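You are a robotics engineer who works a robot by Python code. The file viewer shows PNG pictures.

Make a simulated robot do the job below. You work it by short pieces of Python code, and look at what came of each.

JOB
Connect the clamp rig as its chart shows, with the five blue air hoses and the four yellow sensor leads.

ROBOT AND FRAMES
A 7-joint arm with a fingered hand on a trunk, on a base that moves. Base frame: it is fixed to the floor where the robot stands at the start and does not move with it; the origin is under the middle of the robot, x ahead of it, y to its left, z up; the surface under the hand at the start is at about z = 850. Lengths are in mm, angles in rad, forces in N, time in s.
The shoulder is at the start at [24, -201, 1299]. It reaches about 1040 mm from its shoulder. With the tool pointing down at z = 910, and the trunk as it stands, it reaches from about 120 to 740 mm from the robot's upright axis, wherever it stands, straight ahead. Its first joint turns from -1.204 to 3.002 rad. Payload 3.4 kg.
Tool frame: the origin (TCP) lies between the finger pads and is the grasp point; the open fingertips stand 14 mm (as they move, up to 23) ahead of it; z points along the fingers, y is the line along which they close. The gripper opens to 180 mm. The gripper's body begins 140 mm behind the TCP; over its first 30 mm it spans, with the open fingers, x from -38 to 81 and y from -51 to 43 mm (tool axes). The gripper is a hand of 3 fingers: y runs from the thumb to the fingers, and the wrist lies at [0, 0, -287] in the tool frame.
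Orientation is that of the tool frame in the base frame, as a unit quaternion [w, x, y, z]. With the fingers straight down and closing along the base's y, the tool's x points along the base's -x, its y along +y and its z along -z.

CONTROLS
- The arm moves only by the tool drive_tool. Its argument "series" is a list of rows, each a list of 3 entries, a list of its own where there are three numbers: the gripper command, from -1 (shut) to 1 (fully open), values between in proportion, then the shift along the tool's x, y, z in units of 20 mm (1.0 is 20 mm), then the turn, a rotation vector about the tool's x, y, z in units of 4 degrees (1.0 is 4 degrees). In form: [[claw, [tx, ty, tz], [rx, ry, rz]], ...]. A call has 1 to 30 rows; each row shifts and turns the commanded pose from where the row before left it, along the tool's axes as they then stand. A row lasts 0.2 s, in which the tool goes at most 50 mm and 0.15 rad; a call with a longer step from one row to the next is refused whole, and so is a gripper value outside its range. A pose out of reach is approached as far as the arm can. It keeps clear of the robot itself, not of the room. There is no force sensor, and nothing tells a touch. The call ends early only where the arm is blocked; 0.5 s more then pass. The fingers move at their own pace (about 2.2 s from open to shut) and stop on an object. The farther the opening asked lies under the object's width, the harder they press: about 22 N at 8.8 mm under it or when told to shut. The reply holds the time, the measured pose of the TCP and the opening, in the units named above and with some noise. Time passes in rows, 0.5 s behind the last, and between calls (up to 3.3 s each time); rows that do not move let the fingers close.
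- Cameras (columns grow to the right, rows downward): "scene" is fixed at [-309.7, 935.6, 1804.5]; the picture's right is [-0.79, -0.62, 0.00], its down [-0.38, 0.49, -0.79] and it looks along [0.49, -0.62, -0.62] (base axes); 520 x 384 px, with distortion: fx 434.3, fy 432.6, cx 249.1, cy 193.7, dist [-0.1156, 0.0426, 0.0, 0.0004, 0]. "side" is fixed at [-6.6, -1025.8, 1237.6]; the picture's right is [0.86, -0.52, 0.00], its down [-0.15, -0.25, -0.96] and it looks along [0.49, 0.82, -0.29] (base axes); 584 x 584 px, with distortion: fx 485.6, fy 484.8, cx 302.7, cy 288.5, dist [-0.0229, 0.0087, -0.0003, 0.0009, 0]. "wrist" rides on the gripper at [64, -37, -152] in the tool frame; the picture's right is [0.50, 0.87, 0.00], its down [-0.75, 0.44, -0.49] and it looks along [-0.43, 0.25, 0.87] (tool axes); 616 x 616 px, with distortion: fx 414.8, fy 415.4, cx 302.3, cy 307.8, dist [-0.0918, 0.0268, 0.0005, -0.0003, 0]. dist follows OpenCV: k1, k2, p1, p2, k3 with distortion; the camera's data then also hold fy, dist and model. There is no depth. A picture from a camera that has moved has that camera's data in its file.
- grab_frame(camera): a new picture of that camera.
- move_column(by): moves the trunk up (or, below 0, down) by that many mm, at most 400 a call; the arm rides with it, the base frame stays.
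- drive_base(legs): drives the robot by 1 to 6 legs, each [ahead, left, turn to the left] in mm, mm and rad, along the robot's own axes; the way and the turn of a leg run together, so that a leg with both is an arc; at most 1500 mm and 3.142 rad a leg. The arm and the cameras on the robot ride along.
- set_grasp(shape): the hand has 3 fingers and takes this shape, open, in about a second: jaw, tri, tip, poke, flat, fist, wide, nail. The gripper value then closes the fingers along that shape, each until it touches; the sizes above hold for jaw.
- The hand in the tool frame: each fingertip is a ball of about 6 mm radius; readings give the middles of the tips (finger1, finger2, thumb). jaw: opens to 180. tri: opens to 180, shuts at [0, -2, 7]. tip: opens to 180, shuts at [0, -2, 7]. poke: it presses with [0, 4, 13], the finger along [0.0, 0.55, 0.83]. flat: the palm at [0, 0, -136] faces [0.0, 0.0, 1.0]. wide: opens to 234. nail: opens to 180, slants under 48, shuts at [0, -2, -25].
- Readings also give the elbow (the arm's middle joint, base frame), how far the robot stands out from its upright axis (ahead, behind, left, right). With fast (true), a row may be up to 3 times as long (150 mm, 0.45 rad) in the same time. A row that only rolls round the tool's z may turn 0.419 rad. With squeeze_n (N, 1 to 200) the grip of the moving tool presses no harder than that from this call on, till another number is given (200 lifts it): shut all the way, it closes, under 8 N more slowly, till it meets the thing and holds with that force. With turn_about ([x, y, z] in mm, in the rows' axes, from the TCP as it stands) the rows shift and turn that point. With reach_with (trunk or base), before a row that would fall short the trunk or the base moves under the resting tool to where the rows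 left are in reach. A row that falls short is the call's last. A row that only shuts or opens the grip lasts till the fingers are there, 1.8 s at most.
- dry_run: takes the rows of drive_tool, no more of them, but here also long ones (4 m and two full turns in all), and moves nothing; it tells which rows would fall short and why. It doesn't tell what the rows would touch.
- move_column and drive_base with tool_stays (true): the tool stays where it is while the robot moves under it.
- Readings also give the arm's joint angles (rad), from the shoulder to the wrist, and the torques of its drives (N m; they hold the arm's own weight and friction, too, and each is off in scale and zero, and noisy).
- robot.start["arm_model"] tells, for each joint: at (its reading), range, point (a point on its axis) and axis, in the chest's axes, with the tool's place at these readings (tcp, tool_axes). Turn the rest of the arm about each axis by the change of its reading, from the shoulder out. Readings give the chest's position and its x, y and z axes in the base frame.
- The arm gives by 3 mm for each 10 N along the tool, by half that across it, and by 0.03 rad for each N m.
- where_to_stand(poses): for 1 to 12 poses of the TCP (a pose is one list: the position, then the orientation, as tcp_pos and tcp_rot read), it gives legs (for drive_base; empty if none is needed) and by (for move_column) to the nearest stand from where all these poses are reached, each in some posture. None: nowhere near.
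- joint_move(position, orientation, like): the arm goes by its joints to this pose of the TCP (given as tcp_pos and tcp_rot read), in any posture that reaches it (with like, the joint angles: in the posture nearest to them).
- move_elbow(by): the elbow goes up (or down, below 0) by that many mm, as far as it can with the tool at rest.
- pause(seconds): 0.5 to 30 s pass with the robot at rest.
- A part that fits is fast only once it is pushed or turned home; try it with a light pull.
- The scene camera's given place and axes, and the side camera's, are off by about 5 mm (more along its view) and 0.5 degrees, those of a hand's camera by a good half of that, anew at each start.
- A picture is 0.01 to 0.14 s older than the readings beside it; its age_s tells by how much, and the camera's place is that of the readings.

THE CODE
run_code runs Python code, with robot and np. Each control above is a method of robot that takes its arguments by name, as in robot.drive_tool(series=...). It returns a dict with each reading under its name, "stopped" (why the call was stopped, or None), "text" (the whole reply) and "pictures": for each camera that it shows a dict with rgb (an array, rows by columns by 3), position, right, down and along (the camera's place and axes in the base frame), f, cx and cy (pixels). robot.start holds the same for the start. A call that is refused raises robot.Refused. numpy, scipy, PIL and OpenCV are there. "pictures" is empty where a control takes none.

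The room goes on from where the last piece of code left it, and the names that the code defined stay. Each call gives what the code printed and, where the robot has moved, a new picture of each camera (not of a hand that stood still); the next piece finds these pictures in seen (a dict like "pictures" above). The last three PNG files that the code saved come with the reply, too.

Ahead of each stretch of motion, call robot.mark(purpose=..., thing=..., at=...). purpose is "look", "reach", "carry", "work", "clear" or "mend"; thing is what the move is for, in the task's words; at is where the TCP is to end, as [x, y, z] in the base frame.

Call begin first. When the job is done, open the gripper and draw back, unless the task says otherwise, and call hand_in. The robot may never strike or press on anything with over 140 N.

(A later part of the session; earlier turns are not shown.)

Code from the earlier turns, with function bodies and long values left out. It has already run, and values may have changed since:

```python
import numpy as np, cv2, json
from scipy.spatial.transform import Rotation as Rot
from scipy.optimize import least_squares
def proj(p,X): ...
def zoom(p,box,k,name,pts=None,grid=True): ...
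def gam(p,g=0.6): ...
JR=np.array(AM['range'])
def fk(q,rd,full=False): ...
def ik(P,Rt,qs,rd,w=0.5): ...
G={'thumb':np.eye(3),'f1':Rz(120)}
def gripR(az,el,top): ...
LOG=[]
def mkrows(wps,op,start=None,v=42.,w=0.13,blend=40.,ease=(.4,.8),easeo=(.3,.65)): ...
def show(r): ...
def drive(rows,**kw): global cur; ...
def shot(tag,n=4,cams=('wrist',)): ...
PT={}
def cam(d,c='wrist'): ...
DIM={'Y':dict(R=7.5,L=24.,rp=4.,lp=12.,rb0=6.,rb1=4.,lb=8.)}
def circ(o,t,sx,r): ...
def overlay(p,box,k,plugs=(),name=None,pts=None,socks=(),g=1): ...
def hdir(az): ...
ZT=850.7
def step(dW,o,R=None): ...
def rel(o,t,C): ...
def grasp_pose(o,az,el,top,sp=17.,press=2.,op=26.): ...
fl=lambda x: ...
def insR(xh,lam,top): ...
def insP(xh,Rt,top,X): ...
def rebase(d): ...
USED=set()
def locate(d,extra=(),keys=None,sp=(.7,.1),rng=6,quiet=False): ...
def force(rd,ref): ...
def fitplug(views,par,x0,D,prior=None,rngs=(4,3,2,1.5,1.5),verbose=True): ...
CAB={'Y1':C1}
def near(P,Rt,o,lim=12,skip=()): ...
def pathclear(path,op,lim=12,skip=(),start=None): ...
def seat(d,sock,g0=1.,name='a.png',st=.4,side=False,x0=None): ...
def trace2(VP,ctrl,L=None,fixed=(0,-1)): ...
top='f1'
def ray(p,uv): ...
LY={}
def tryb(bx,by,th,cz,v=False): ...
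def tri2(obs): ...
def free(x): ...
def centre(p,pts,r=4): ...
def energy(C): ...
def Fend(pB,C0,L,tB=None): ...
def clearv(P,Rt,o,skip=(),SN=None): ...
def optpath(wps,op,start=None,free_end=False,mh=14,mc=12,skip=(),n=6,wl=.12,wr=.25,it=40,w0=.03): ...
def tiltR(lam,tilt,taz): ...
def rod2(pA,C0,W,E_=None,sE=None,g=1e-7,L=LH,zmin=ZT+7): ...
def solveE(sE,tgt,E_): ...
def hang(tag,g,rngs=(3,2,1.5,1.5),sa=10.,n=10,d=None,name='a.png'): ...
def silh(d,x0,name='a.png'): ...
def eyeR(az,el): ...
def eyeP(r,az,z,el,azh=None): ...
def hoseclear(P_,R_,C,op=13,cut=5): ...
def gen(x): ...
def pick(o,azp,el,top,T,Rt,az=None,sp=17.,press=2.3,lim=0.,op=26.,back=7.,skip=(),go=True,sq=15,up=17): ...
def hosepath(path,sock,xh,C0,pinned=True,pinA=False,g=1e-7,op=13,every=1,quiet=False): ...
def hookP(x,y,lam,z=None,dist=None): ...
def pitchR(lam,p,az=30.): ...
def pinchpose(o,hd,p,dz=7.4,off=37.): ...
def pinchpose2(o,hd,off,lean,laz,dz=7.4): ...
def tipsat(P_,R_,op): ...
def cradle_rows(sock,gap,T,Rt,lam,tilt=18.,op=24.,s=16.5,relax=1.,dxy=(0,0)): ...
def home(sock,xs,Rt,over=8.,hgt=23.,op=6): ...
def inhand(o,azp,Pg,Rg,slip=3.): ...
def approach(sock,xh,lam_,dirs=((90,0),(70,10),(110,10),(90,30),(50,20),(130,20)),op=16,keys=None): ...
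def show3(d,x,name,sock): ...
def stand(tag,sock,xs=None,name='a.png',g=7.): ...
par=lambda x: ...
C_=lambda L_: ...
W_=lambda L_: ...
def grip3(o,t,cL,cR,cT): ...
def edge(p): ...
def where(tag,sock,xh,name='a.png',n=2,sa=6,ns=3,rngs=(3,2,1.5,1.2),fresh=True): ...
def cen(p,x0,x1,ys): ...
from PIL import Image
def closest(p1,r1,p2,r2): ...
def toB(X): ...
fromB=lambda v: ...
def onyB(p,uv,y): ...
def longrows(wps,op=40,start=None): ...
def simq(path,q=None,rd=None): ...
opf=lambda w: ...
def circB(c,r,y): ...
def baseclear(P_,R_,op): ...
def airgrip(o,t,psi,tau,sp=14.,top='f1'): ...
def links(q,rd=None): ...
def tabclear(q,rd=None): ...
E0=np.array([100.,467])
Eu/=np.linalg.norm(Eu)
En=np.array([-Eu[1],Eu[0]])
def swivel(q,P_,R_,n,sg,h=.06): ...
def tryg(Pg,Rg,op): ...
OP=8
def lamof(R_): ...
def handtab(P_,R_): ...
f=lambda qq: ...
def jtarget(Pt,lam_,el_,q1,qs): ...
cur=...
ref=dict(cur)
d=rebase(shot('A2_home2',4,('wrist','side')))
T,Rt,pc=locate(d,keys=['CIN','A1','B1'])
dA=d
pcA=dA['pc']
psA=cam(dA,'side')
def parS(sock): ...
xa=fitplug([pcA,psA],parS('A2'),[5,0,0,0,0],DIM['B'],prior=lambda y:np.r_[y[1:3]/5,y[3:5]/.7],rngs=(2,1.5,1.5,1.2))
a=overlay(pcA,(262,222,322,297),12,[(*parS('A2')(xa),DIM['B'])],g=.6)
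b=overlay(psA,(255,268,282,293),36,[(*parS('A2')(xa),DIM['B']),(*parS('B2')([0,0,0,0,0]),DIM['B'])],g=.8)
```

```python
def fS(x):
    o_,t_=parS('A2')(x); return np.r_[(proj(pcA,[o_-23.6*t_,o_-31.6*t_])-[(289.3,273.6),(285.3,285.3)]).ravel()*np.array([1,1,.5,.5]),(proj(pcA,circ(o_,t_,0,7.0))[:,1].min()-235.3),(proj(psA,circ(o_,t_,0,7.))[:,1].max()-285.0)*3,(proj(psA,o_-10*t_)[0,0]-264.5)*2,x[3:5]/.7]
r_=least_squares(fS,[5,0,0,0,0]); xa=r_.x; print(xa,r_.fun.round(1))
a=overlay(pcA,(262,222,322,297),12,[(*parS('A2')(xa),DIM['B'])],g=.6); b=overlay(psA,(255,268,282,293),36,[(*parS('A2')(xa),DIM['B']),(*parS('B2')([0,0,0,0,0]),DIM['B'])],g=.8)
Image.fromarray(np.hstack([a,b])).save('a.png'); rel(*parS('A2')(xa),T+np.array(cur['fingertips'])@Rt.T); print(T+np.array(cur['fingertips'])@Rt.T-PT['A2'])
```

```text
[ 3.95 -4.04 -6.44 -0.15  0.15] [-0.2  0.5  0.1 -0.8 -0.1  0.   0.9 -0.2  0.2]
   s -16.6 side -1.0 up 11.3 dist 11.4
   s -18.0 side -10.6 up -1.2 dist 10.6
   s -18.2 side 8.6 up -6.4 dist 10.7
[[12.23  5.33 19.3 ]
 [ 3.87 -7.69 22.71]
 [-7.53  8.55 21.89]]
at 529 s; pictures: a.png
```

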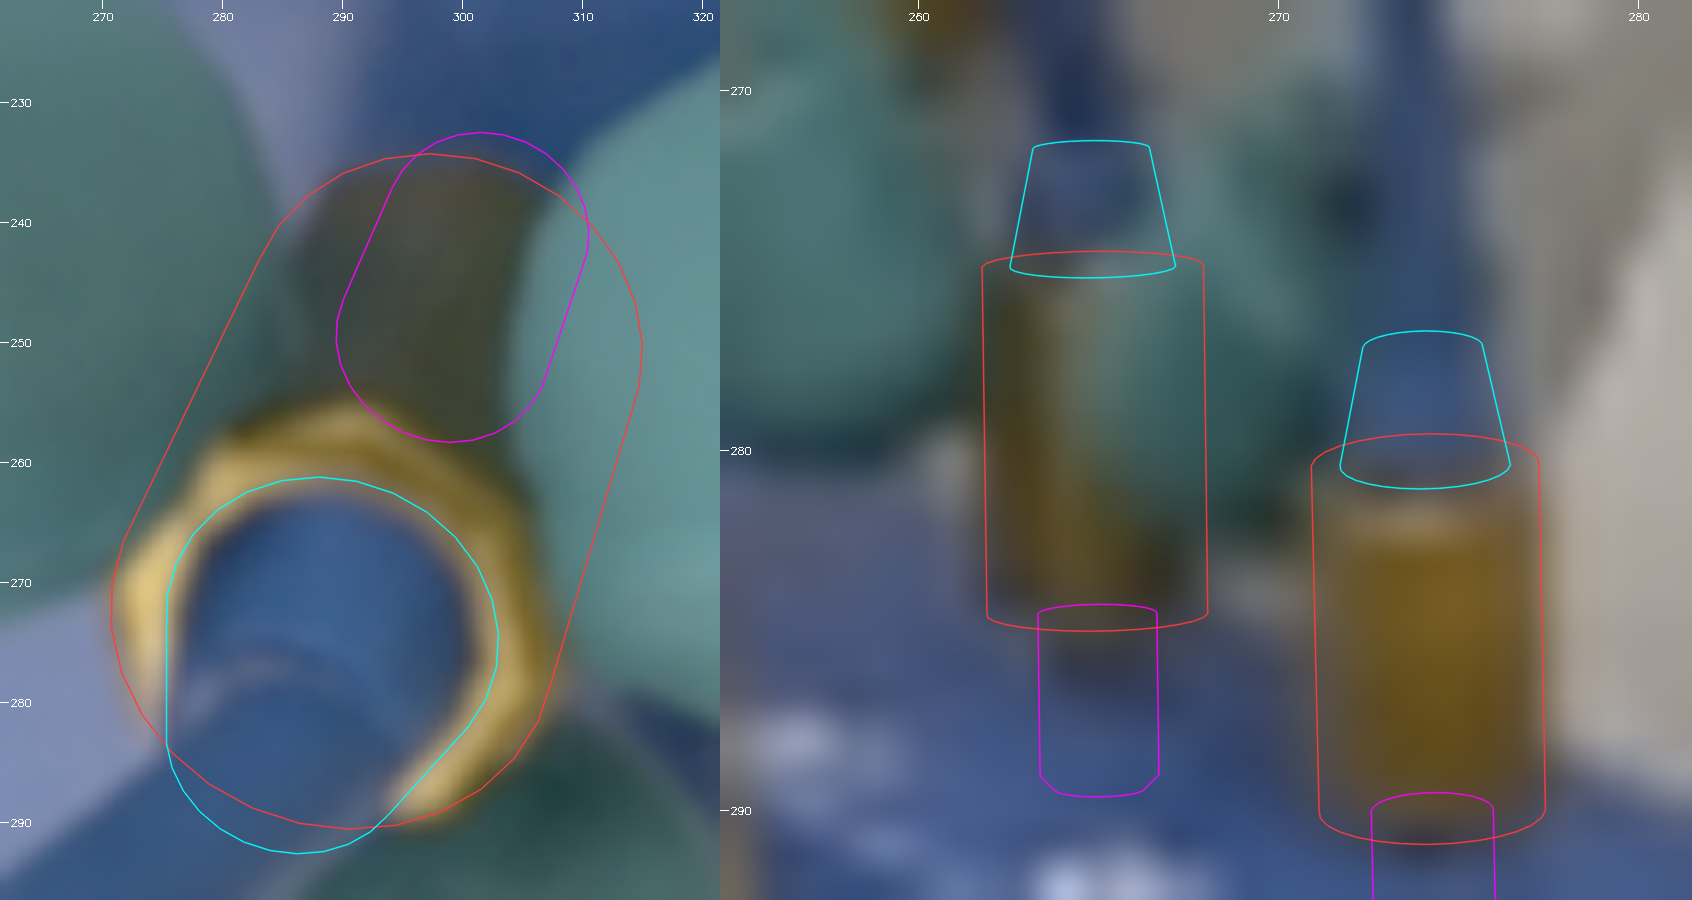

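```python
drive([step([-1.2,-1.7,.3],OP,Rt),step([-1.2,-1.7,0],OP,Rt),step([-.6,-.8,0],OP,Rt),step([0,0,0],OP,Rt)]); print('F',force(cur,ref))
d=rebase(shot('A2_home3',4,('wrist','side'))); T,Rt,pc=locate(d,keys=['CIN','A1','B1']); print(T+np.array(cur['fingertips'])@Rt.T-PT['A2'])
def showseat(d,sock,x,others=(),name='a.png'):
    pc=d['pc']; ps=cam(d,'side'); P0=parS(sock)(x); c=proj(ps,PT[sock]+[0,0,12])[0].round().astype(int); cw=proj(pc,PT[sock]+[0,0,14])[0].round().astype(int)
    a=overlay(pc,(cw[0]-32,cw[1]-37,cw[0]+32,cw[1]+38),12,[(*P0,DIM['B'])],g=.6); b=overlay(ps,(c[0]-14,c[1]-12,c[0]+16,c[1]+13),36,[(*P0,DIM['B'])]+[(*parS(k)([0]*5),DIM['B']) for k in others],g=.8)
    Image.fromarray(np.hstack([a,b])).save(name)
showseat(d,'A2',[0]*5,['B2'])
```

```text
t 529.7 stopped None tcp [497.6, -11.1, 916.9] [0.01, 0.838, 0.529, -0.132] open 19.3 tips [[5.8, 6.0, 4.3], [-8.8, 5.3, 5.1], [0.0, -13.3, 5.5]]
   q [1.51, 0.853, -1.58, 1.103, -1.627, 1.738, -2.182] tq [11.56, 4.0, 2.15, 1.28, -0.48, 0.63, 0.12] elbow [265.0, -170.4, 1237.5] chest [-141.5, 206.0, 1260.5]
F [ 5.17  4.46 16.78]
locate ['CIN', 'A1', 'B1'] shift [ 0.28 -0.75  0.39] turn [-0.04 -0.02  0.02] res [[-0.1, -0.0], [-0.1, 0.0], [0.2, 0.0]]
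[[10.9   3.18 15.08]
 [ 4.18 -9.53 17.79]
 [-8.87  6.38 17.61]]
at 530 s; pictures: scene, wrist, side, a.png
```

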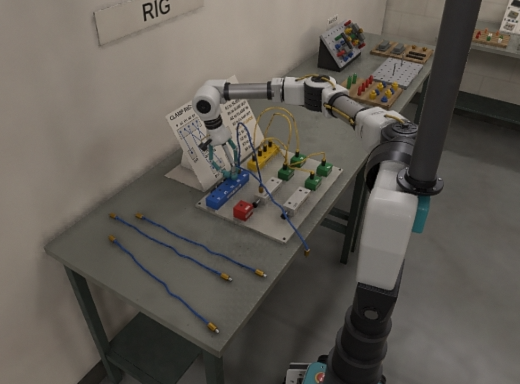

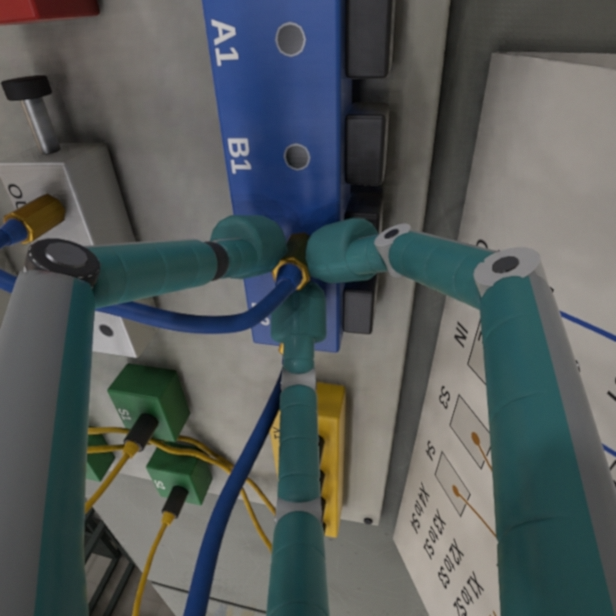

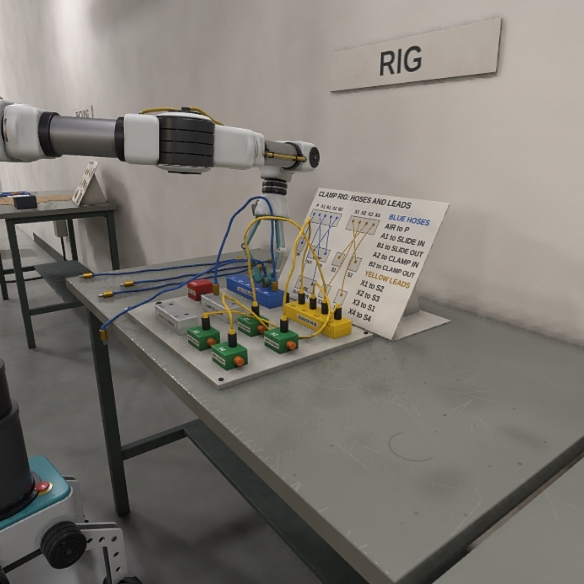

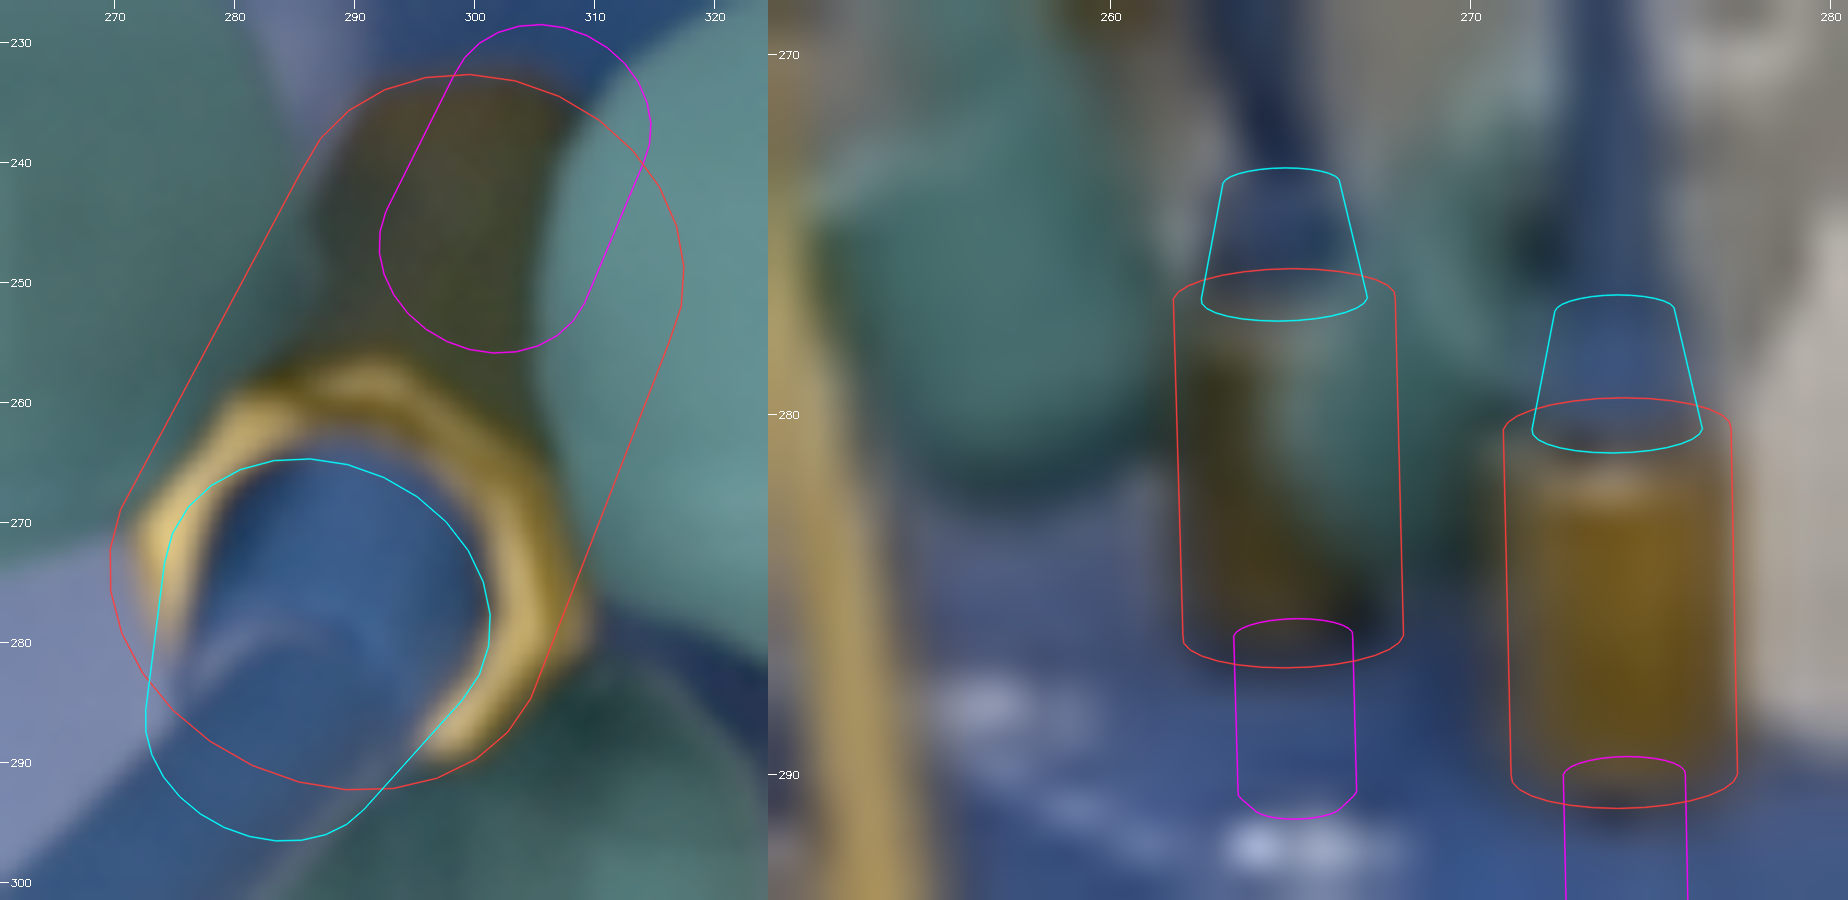

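```python
drive([step([.9,1.3,3.2],OP,Rt),step([.9,1.3,3.2],OP,Rt),step([0,0,2.],OP,Rt)]); print('F',force(cur,ref))
d=rebase(shot('A2_pull',4,('wrist','side','scene'))); T,Rt,pc=locate(d,keys=['CIN','A1','B1']); print(T+np.array(cur['fingertips'])@Rt.T-PT['A2']); showseat(d,'A2',[0]*5,['B2'])
ps,pc_=cam(d,'side'),cam(d,'scene')
a=zoom(gam(ps,.7),(85,290,150,355),12,None); b=zoom(gam(pc_,.7),(270,205,335,270),12,None); Image.fromarray(np.hstack([a,b])).save('b.png')
```

```text
t 531.1 stopped None tcp [498.6, -12.3, 919.0] [0.01, 0.838, 0.529, -0.134] open 18.8 tips [[5.8, 6.0, 4.3], [-8.8, 5.3, 5.1], [-0.5, -11.8, 4.7]]
   q [1.513, 0.853, -1.58, 1.108, -1.627, 1.745, -2.176] tq [21.04, 2.54, 7.05, 1.6, 0.47, 0.85, 0.14] elbow [265.8, -166.7, 1234.6] chest [-139.1, 204.6, 1260.6]
F [2.59 2.4  1.87]
locate ['CIN', 'A1', 'B1'] shift [-0.6  -0.32 -0.22] turn [ 0.02 -0.06  0.04] res [[-0.1, -0.1], [-0.1, 0.1], [0.2, -0.0]]
[[10.74  3.23 15.85]
 [ 4.02 -9.47 18.64]
 [-7.72  5.48 19.16]]
at 531 s; pictures: scene, wrist, side, a.png, b.png
```

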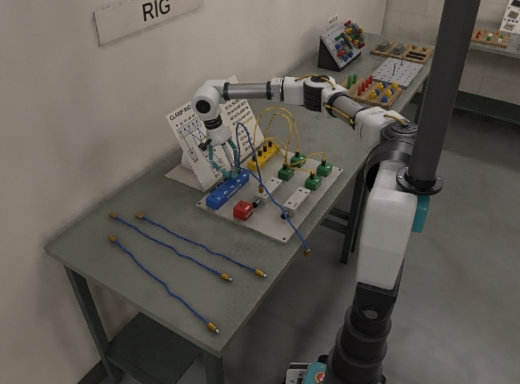

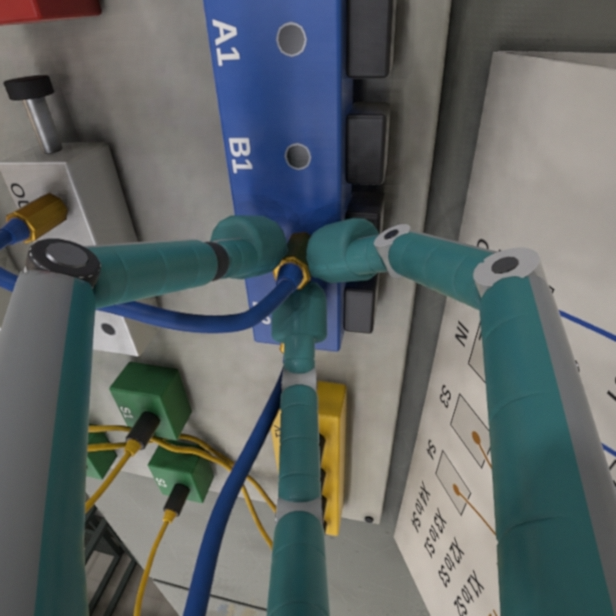

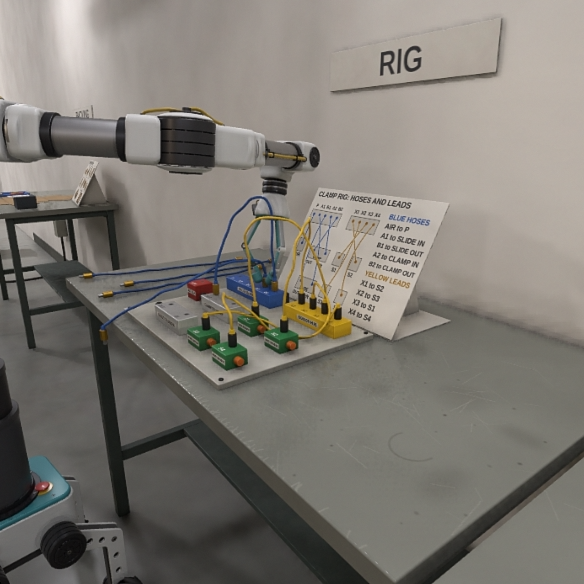

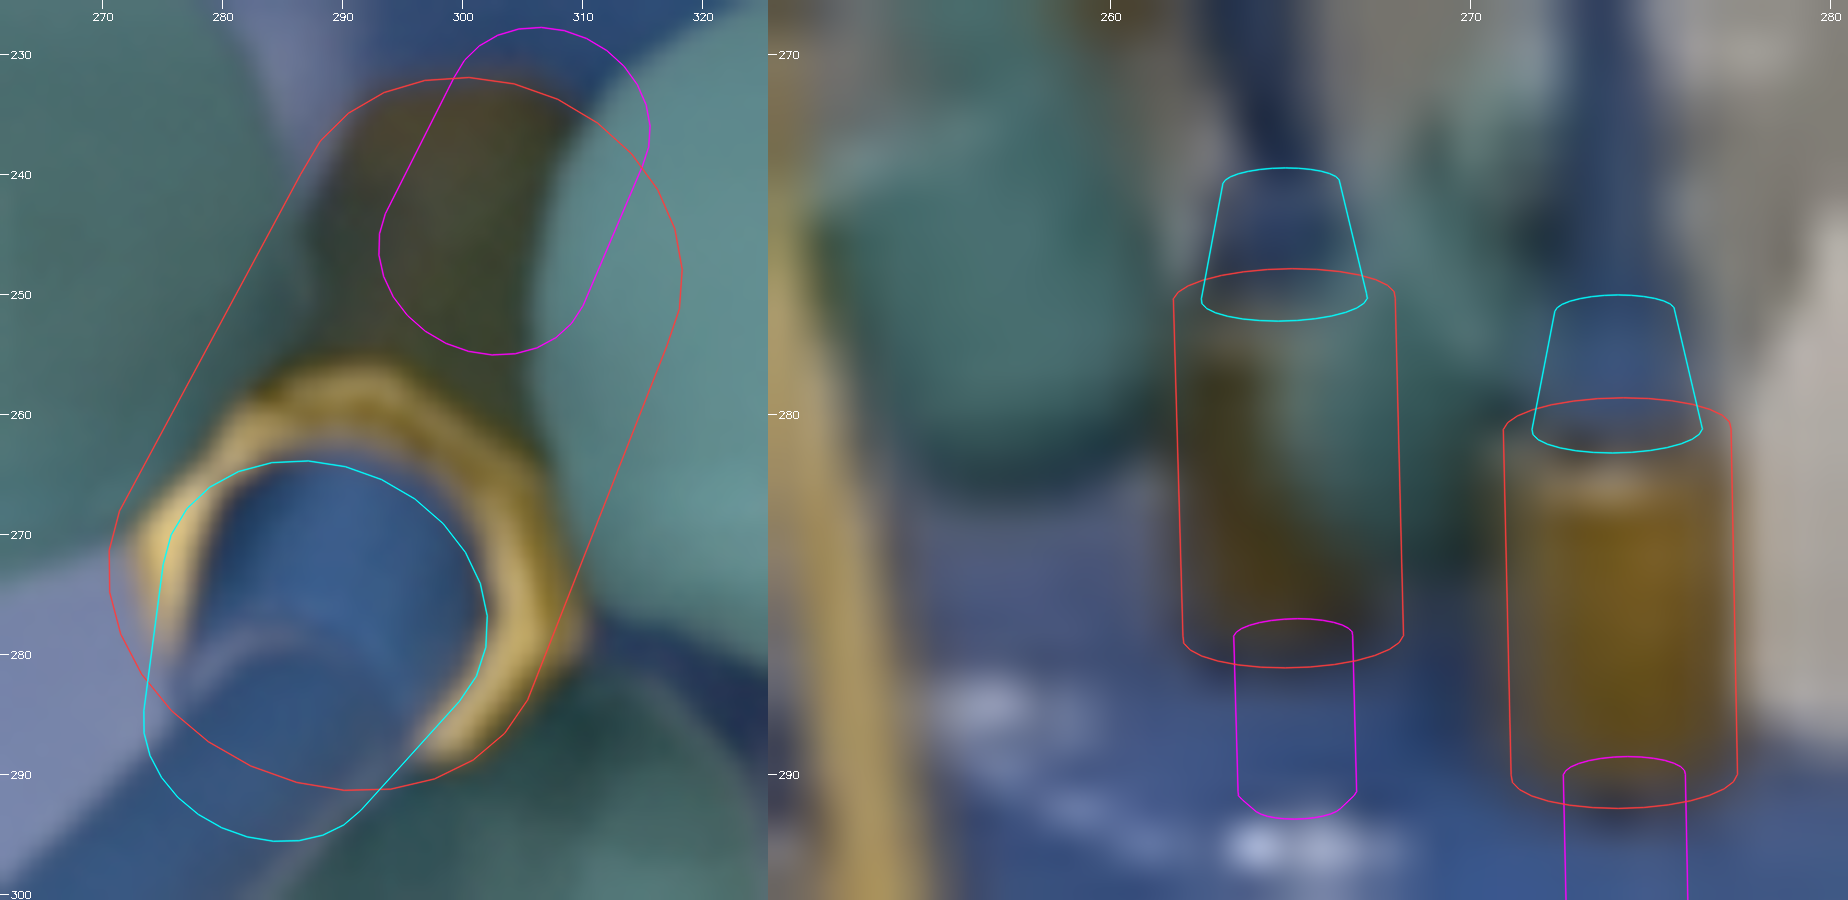

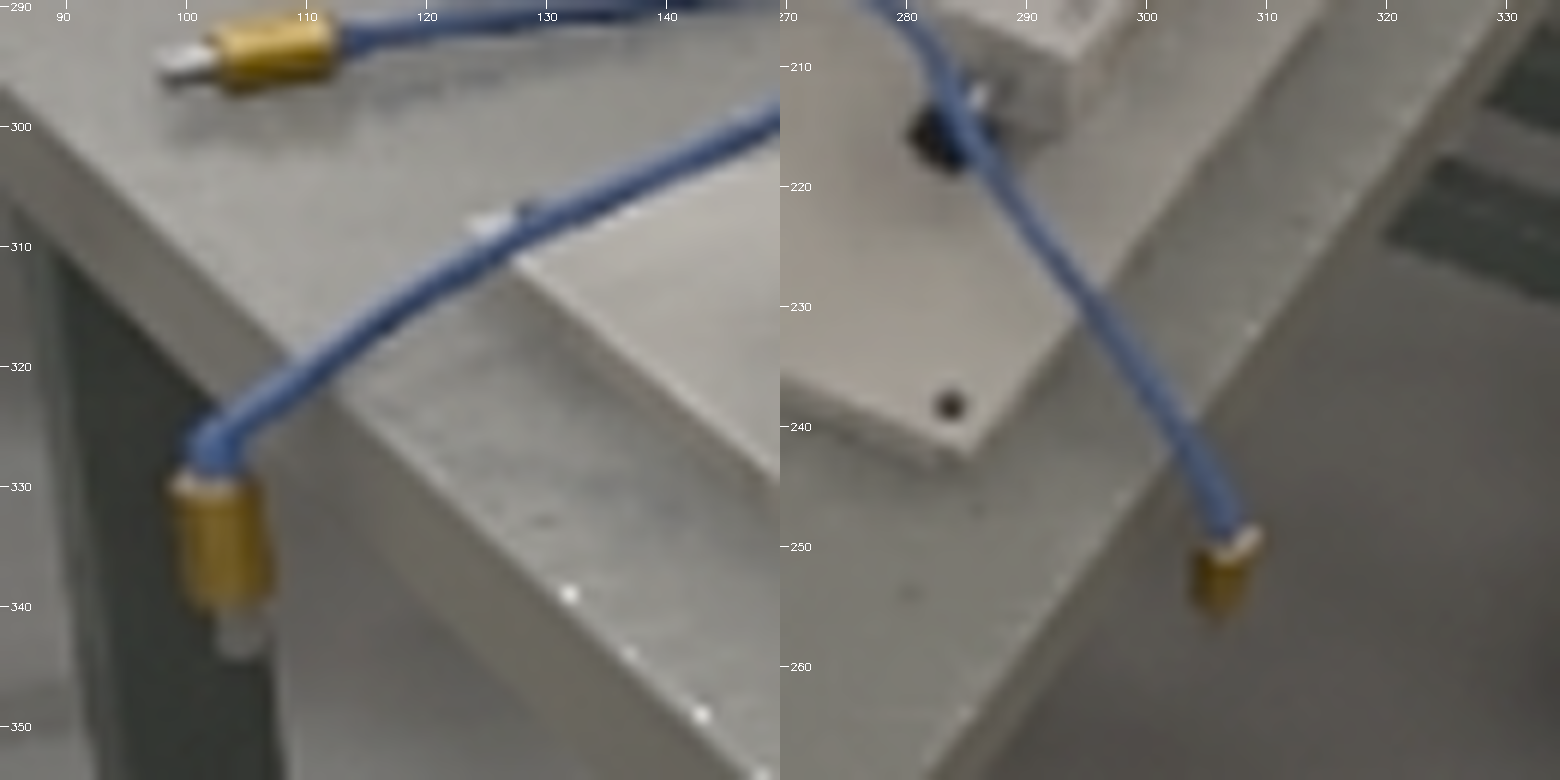

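```python
USED=list(USED)+['A2'] if not isinstance(USED,set) else USED|{'A2'}
def hang(d,uvs,uvc):
    ps,pc_=cam(d,'side'),cam(d,'scene'); X,e=closest(ps['position'],ray(ps,uvs)[0],pc_['position'],ray(pc_,uvc)[0]); print('mid',X.round(1),'miss',round(e,1))
    x=fitplug([ps,pc_],parV,np.r_[X-[0,0,12],0,0],DIM['B'],prior=lambda y:y[3:]/3,rngs=(2,1.5,1.5)); return x
def parV(x):
    t_=np.array([np.radians(x[3]),np.radians(x[4]),-1.]); return np.array(x[:3]),t_/np.linalg.norm(t_)
xf=hang(d,(103,335),(306.2,252.5)); print('beyond the edge',-(xf[:2]-E0)@En)
sp_=[(104,325.5),(112,319.5),(122,313),(135,305.5),(149,298.5)]; cp_=[(306,247),(300,236.5),(293,226),(286,215),(281,207)]
Image.fromarray(np.hstack([zoom(gam(ps,.8),(90,230,290,350),5,None),zoom(gam(pc_,.7),(210,140,330,260),5,None)])).save('a.png')
```

```text
mid [125.7  68.2 819.4] miss 0.5
fit [126.47  67.14 810.59   0.54  -0.27] n [30, 15] med 0.15 sd [0.68 1.71 0.95 2.19 2.84]
beyond the edge 22.306076623036436
at 531 s; pictures: a.png
```

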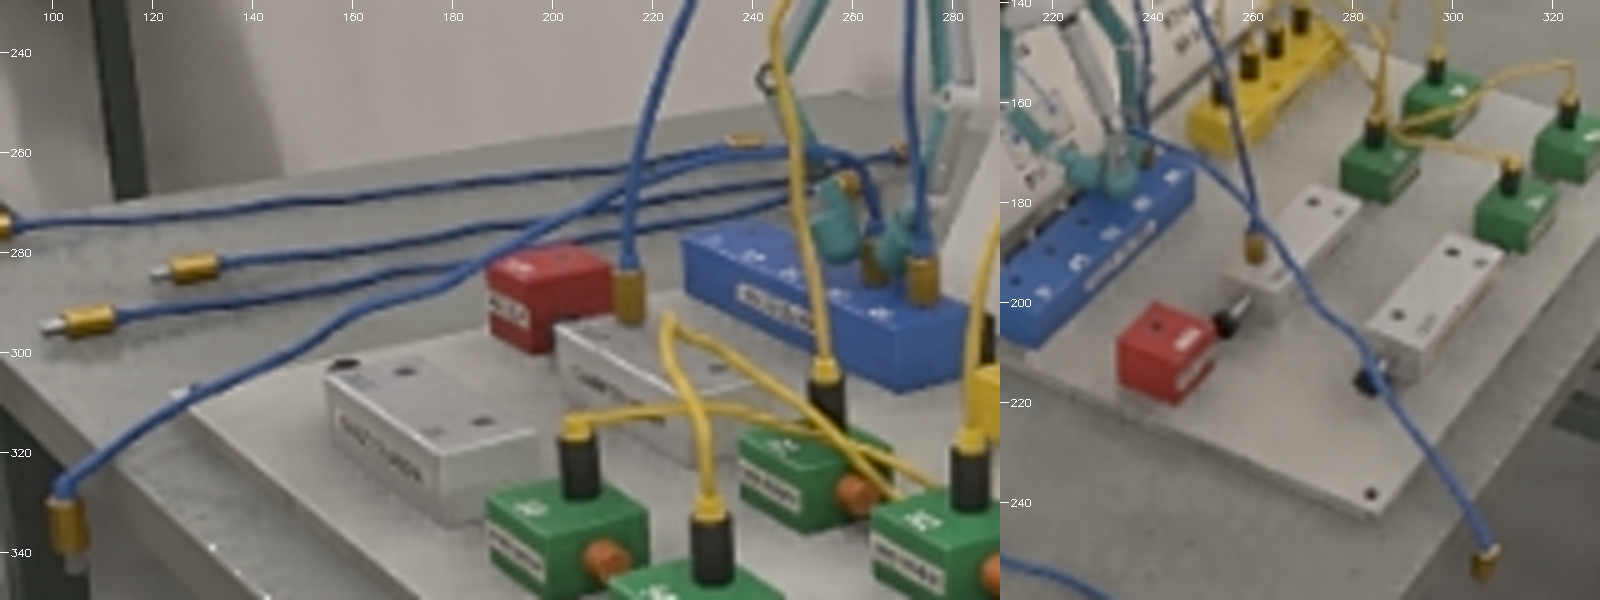

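```python
S_=[(102.5,326),(112,319.5),(122,313),(135,305.5),(149,298.5),(160,291),(175,286.5),(190,279),(205,271.5),(225,263.5),(245,259.7),(257,260.5),(263,267)]
C_=[(306,247),(300,236.5),(293,226),(286,215),(281,207),(272,200),(264,187.5),(256,178),(246,171),(237,166)]
pB=xf[:3]+[0,0,31.6]; pA=PT['A2']+[0,0,31.6]
CAB['H2']=trace2([(ps,S_),(pc_,C_)],[pA,(478,-12,968),(430,0,968),(370,12,945),(310,25,915),(250,38,890),(187,54,865),pB],L=425); print(CAB['H2'][::12].round())
a=zoom(gam(ps,.7),(85,290,150,355),12,None,proj(ps,[[*(E0+Eu*s),ZT] for s in range(300,520,20)])); b=zoom(gam(pc_,.7),(270,205,335,270),12,None,proj(pc_,[[*(E0+Eu*s),ZT] for s in range(300,520,20)])); Image.fromarray(np.hstack([a,b])).save('a.png')
xh2=np.array([-1.5,.5,7.5,16,0])
for lam in range(160,270,15):
    Ri=insR(xh2,lam,top); Pd=insP(xh2,Ri,top,PT['CIN']-[0,0,12]); print(lam,near(Pd,Ri,14,30,skip=('cl',)))
```

```text
length 425.0 cost 104
[[493. -14. 928.]
 [475.  -7. 961.]
 [435.  -2. 968.]
 [391.   2. 961.]
 [352.   7. 948.]
 [315.  18. 933.]
 [276.  28. 917.]
 [236.  35. 902.]
 [199.  46. 885.]
 [163.  59. 864.]]
160 {'~H1': (28.6, 'f2p')}
175 {'~H1': (22.3, 'f2p'), '~Y4': (27.7, 'thp')}
190 {'~H1': (22.9, 'f2p')}
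205 {'~Y4': (25.1, 'cam')}
220 {'~Y4': (3.8, 'cam')}
235 {'~Y4': (-0.1, 'cam')}
250 {'~Y4': (2.9, 'palm'), '~Y1': (28.2, 'f1m')}
265 {'~Y4': (1.3, 'palm'), '~Y3': (23.8, 'cam')}
at 531 s; pictures: a.png
```

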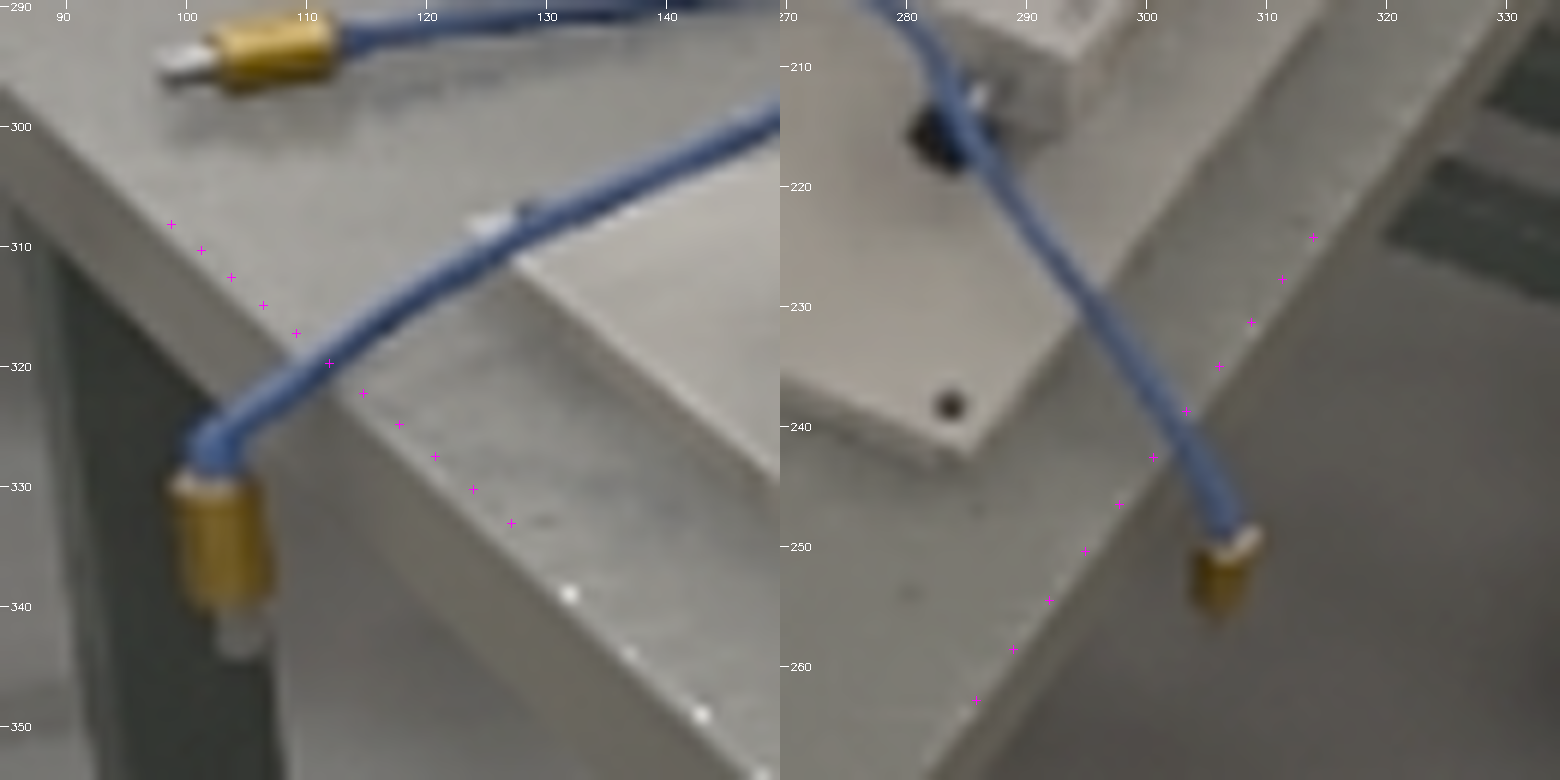

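```python
E0=E0-3.5*En
def quat(R_): return np.roll(Rot.from_matrix(R_).as_quat(),1).tolist()
def hanggrip(o,lam,tau,sp=19.,out=0.):
    Rg=gripR(lam,90+tau,top); c=o+[0,0,sp]+out*hdir(lam); Rf=Rg@G[top]
    r=11.8; cen=Rf@[0,0,6.]; low=Rf@[0,r/2,6.]; c[2]-=low[2]-cen[2]
    return c-cen,Rg
Pg,Rg=hanggrip(xf[:3],187,22,out=2); print(Pg,handtab(Pg,Rg))
Ri=insR(np.array([-1.5,.5,7.5,8,0]),185,top); Pc=insP(xh2,Ri,top,PT['CIN']-[0,0,12])
Pf,Rf_=grasp_pose(fl(LY['H3f'])[0],7,38,top); Pf4,Rf4=grasp_pose(fl(LY['H4f'])[0],4,38,top); Rb=insR(xh2,0,top); Pb=insP(xh2,Rb,top,PT['B1'])
for nm,L_ in [('hang',[(Pg,Rg)]),('hang+CIN',[(Pg,Rg),(Pc,Ri)]),('all',[(Pg,Rg),(Pc,Ri),(Pf,Rf_),(Pb,Rb)]),('all+H4',[(Pg,Rg),(Pc,Ri),(Pf,Rf_),(Pf4,Rf4),(Pb,Rb)])]:
    print(nm,robot.where_to_stand(poses=[P_.tolist()+quat(R_) for P_,R_ in L_])['text'].replace('\n',' '))
W=[(T+[10,7,14],Rt),(T+[22,50,45],gripR(25,102,top)),((440,130,1020),gripR(-25,95,top)),((320,130,1020),gripR(-100,90,top)),((190,90,970),gripR(-160,100,top)),(Pg+[-12,0,60],Rg),(Pg,Rg)]
for up in(0,100,170):
    rd=dict(cur); rd['chest position']=(np.array(cur['chest position'])+[0,0,up]).tolist()
    q_,e=ik(T,Rt,cur['joint angles'],rd); res=simq(mkrows(W,30,start=(T,Rt),w=.2) and mkrows.path,q_,rd); print(up,'err',round(max(a[1] for a in res),1),res[-1][0].round(2),res[-1][2].round(),min(tabclear(a[0],rd) for a in res))
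```

```text
[122.25  66.62 832.94] 7
hang legs: [[-75.0, 0.0, 0.0]] by: 100.0
hang+CIN legs: [[0.0, 75.0, 0.0]] by: 100.0
all legs: [[150.0, 75.0, 0.0]] by: 100.0
all+H4 legs: [[150.0, 75.0, 0.0]] by: 100.0
0 err 90.0 [ 1.58  0.89 -2.22  2.5  -2.36  1.35  2.99] [ 257. -181. 1237.] (137, 13)
100 err 48.5 [ 1.13  0.99 -2.12  2.5  -2.85  1.43  2.99] [ 204. -220. 1241.] (177, 13)
170 err 26.5 [ 1.06  0.92 -2.12  2.33 -2.85  1.32  2.99] [ 208. -201. 1285.] (183, 13)
at 531 s; pictures: scene, wrist, side
```

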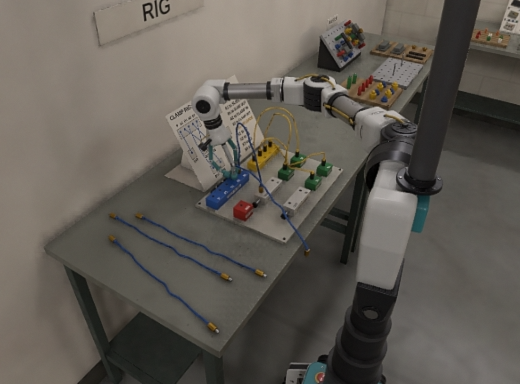

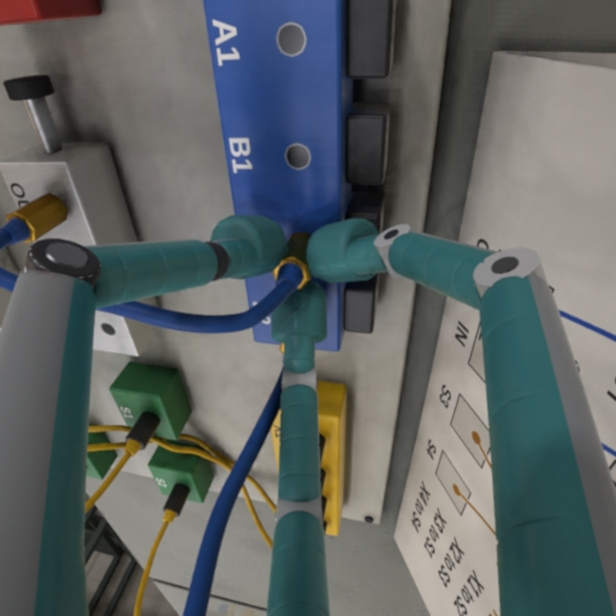

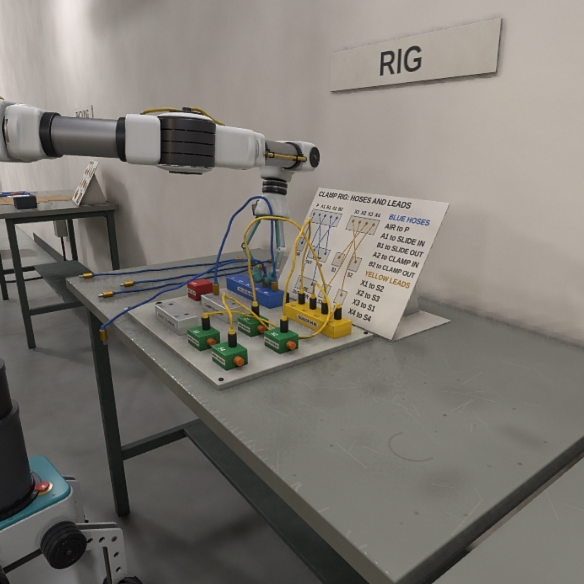

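```python
def mkrd(dx,dy,up,dh=0.):
    "readings as they would be after the base has moved by dx, dy (world), turned by dh, and the trunk risen by up"
    rd=dict(cur); b0=np.r_[cur['robot x, y, heading'][:2],0]; Rz_=Rot.from_rotvec([0,0,dh]).as_matrix()
    rd['chest position']=(b0+[dx,dy,up]+Rz_@(np.array(cur['chest position'])-b0)).tolist(); rd['chest axes']=(np.array(cur['chest axes'])@Rz_.T).tolist(); return rd
def bestq(P_,R_,qs,rd):
    qs=np.array(qs,float); mid_=JR.mean(1); hw=(JR[:,1]-JR[:,0])/2
    def f(q):
        p,r=fk(q,rd); m=np.minimum(q-JR[:,0],JR[:,1]-q); return np.r_[p-P_,300*Rot.from_matrix(r@R_.T).as_rotvec(),8*np.clip(.45-m,0,None),.3*(q-qs)]
    o_=least_squares(f,qs,max_nfev=30); q=o_.x; m=np.minimum(q-JR[:,0],JR[:,1]-q); return q,round(float(m.min()),2),int(m.argmin())+1,np.linalg.norm(o_.fun[:6])
def insp(sock,lam,tilt): x_=np.array([-1.5,.5,7.5,tilt,0]); R_=insR(x_,lam,top); return insP(x_,R_,top,PT[sock]-[0,0,5]),R_
qW=[1.3,1.,-1.7,2.1,-2.2,1.4,2.3]; qE=[1.5,.85,-1.6,1.1,-1.6,1.7,-2.1]
PO={'hang':(Pg,Rg,qW),'CIN':(*insp('CIN',180,5),[1.5,1.2,-1.7,1.7,-1.7,1.5,1.5]),'H3n':(*grasp_pose(fl(LY['H3n'])[0],185,38,top),[1.5,.6,-1.7,1.6,-1.3,.8,2]),'over3':(*hanggrip(np.array([85,245,812.]),187,20),qW),
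    'SOUT38':(*insp('SOUT',220,38),qW),'SOUT10':(*insp('SOUT',220,10),[1.5,1.2,-1.7,2,-1.7,1.5,1.5]),'far':(*grasp_pose(np.array([560,240,858.]),40,38,top),[1.3,.7,-1.5,1.5,-1.6,.9,-1.8]),'B1':(*insp('B1',42,38),qE)}
for dx,dy,up,dh in[(0,0,170,0),(-20,75,170,0),(-60,60,120,0),(-60,60,170,0),(-100,0,120,0),(-20,120,170,0),(-60,120,170,0),(-60,120,120,-.26),(0,150,170,-.26)]:
    rd=mkrd(dx,dy,up,dh); out=[]
    for k,(P_,R_,qs) in PO.items():
        q_,m,j,e=bestq(P_,R_,qs,rd); out.append('%s %.2f(j%d)%s'%(k,m,j,'' if e<2 else ' E%.0f'%e))
    print((dx,dy,up,dh),' | '.join(out))
```

```text
(0, 0, 170, 0) hang -0.20(j5) | CIN 0.78(j3) | H3n 0.47(j6) | over3 -0.05(j5) | SOUT38 0.19(j5) | SOUT10 0.41(j4) | far 0.45(j5) | B1 -0.02(j4) E12
(-20, 75, 170, 0) hang -0.15(j5) | CIN 0.76(j3) | H3n 0.45(j6) | over3 -0.10(j5) | SOUT38 0.45(j5) | SOUT10 0.54(j4) | far 0.92(j5) | B1 -0.03(j4) E19
(-60, 60, 120, 0) hang 0.04(j5) | CIN 0.83(j3) | H3n 0.43(j6) | over3 0.07(j5) | SOUT38 0.47(j4) | SOUT10 0.55(j4) | far 0.59(j3) | B1 -0.04(j4) E36
(-60, 60, 170, 0) hang -0.04(j5) | CIN 0.81(j3) | H3n 0.43(j6) | over3 -0.01(j5) | SOUT38 0.45(j5) | SOUT10 0.63(j4) | far 0.56(j3) | B1 -0.04(j4) E47
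(-100, 0, 120, 0) hang 0.13(j5) | CIN 0.86(j6) | H3n 0.30(j6) | over3 0.18(j5) | SOUT38 0.52(j4) | SOUT10 0.62(j4) | far 0.57(j7) | B1 -0.04(j4) E68
(-20, 120, 170, 0) hang 0.02(j5) | CIN 0.74(j3) | H3n 0.46(j6) | over3 -0.15(j5) | SOUT38 0.45(j5) | SOUT10 0.61(j4) | far 0.64(j3) | B1 -0.03(j4) E18
(-60, 120, 170, 0) hang 0.08(j5) | CIN 0.79(j3) | H3n 0.44(j6) | over3 -0.05(j5) | SOUT38 0.45(j5) | SOUT10 0.65(j3) | far 0.45(j3) | B1 -0.04(j4) E45
(-60, 120, 120, -0.26) hang 0.22(j5) | CIN 0.84(j6) | H3n 0.30(j6) | over3 0.15(j5) | SOUT38 0.69(j4) | SOUT10 0.75(j4) | far 0.06(j7) | B1 -0.04(j4) E68
(0, 150, 170, -0.26) hang 0.02(j5) | CIN 0.86(j3) | H3n 0.42(j6) | over3 -0.09(j5) | SOUT38 0.45(j3) | SOUT10 0.70(j4) | far -0.07(j7) | B1 -0.04(j4) E38
at 531 s; pictures: none, as the robot has not moved
```

```python
for dx,dy,up,dh in[(-150,0,0,0),(-150,0,80,0),(-150,40,80,0),(-190,0,0,0),(-190,30,60,0),(-140,80,60,0)]:
    rd=mkrd(dx,dy,up,dh); out=[]
    for k,(P_,R_,qs) in PO.items():
        if k in('B1',): continue
        q_,m,j,e=bestq(P_,R_,qs,rd); out.append('%s %.2f(j%d)%s'%(k,m,j,'' if e<2 else ' E%.0f'%e))
        if k=='hang': qh=q_
    print((dx,dy,up,dh),' | '.join(out),qh.round(2),tabclear(qh,rd))
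```

```text
(-150, 0, 0, 0) hang 0.11(j4) | CIN 0.61(j6) | H3n 0.16(j6) | over3 0.24(j4) | SOUT38 0.49(j4) | SOUT10 0.68(j4) | far 0.65(j7) [ 1.52  1.24 -1.97  2.4  -2.34  1.22  2.54] (184, 13)
(-150, 0, 80, 0) hang 0.24(j4) | CIN 0.77(j6) | H3n 0.12(j6) | over3 0.32(j5) | SOUT38 0.58(j4) | SOUT10 0.73(j4) | far 0.35(j7) [ 1.16  1.18 -1.79  2.28 -2.54  1.17  2.56] (184, 13)
(-150, 40, 80, 0) hang 0.23(j4) | CIN 0.78(j6) | H3n 0.17(j6) | over3 0.29(j4) | SOUT38 0.57(j3) | SOUT10 0.76(j4) | far 0.23(j7) [ 0.79  1.33 -1.41  2.28 -2.53  1.12  2.38] (184, 13)
(-190, 0, 0, 0) hang 0.22(j4) | CIN 0.61(j6) | H3n -0.04(j6) | over3 0.33(j4) | SOUT38 0.60(j4) | SOUT10 0.72(j6) | far 0.39(j7) [ 1.61  1.21 -2.03  2.29 -2.27  1.15  2.47] (184, 13)
(-190, 30, 60, 0) hang 0.30(j4) | CIN 0.72(j6) | H3n -0.02(j6) E7 | over3 0.36(j4) | SOUT38 0.70(j4) | SOUT10 0.86(j6) | far 0.10(j7) [ 1.24  1.28 -1.78  2.21 -2.41  1.08  2.39] (184, 13)
(-140, 80, 60, 0) hang 0.19(j4) | CIN 0.75(j6) | H3n 0.23(j6) | over3 0.18(j4) | SOUT38 0.45(j3) | SOUT10 0.75(j4) | far 0.24(j7) [ 0.61  1.47 -1.21  2.32 -2.49  1.03  2.31] (184, 13)
at 531 s; pictures: none, as the robot has not moved
```

```python
W=[(T+[7,6,18],Rt),(T+[14,45,42],gripR(30,102,top)),((485,130,985),gripR(-20,94,top))]
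rows=mkrows(W,32,start=(T+[0,0,1.5],Rt),v=[12,26,40],w=.145,blend=[10,30],ease=(.6,)); cl=pathclear(mkrows.path,32,12,skip=('table',)); print(len(rows),cl)
rows=[step([0,0,2.5],OP,Rt),step([0,0,-1.],OP,Rt),step([0,0,0],32,Rt)]+rows
dr=robot.dry_run(series=rows)['text']; print(dr)
if 'every row is in reach' in dr:
    robot.mark(purpose="clear",thing="blue air hose plug at A2",at=[485,130,985])
    r=drive(rows)
    if not r['stopped']:
        robot.mark(purpose="reach",thing="free plug of the blue air hose",at=Pg.tolist())
        def keep(r):
            global cur
            cur=r; LOG.append({k:v for k,v in r.items() if k!='pictures'}); show(r); return r
        keep(robot.move_column(by=70)); keep(robot.drive_base(legs=[[-150,60,0]])); print(cur['robot x, y, heading'])
```

```text
11 {'man': (6.7, 'f1d', 0), 'plugA2': (5.2, 'thd', 0), 'plugB2': (0.8, 'f2d', 0), '~H1': (1.6, 'f2d', 0), '~H2': (6.4, 'f2d', 2)}
every row is in reach
fingertips at the last pose, as now bent (base frame): [[490.0, 125.0, 978.0], [475.0, 123.0, 978.0], [481.0, 141.0, 978.0]]
t 534.9 stopped None tcp [484.0, 130.0, 981.3] [-0.014, 0.995, 0.089, -0.034] open 30.2 tips [[18.7, 11.0, 8.1], [-20.1, 11.9, 7.7], [0.3, -22.2, 8.6]]
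   q [1.588, 0.803, -1.51, 1.335, -1.534, 1.653, -0.946] tq [22.58, 0.8, 10.04, 1.1, 0.81, -0.14, 0.16] elbow [273.2, -150.8, 1251.7] chest [-138.2, 205.1, 1254.2]
t 536.5 stopped None tcp [483.0, 130.1, 1052.0] [-0.011, 0.996, 0.088, -0.032] open 30.2 tips [[18.7, 11.0, 8.1], [-20.1, 11.9, 7.7], [0.3, -22.2, 8.6]]
   q [1.456, 0.777, -1.325, 1.311, -1.644, 1.737, -0.958] tq [23.89, 2.06, 9.85, 2.96, 0.85, -0.01, 0.15] elbow [270.7, -144.1, 1295.0] chest [-143.5, 200.8, 1324.7]
t 538.6 stopped None tcp [320.5, 150.3, 1052.5] [-0.011, 0.995, 0.09, -0.032] open 30.2 tips [[18.7, 11.0, 8.1], [-20.1, 11.9, 7.7], [0.3, -22.2, 8.6]]
   q [1.456, 0.777, -1.325, 1.311, -1.644, 1.737, -0.958] tq [23.71, 2.21, 9.76, 2.47, 0.72, -0.09, 0.15] elbow [108.1, -124.1, 1299.2] chest [-307.6, 221.5, 1324.7]
[-315.0, 229.4, 0.269]
at 539 s; pictures: scene, wrist, side
```

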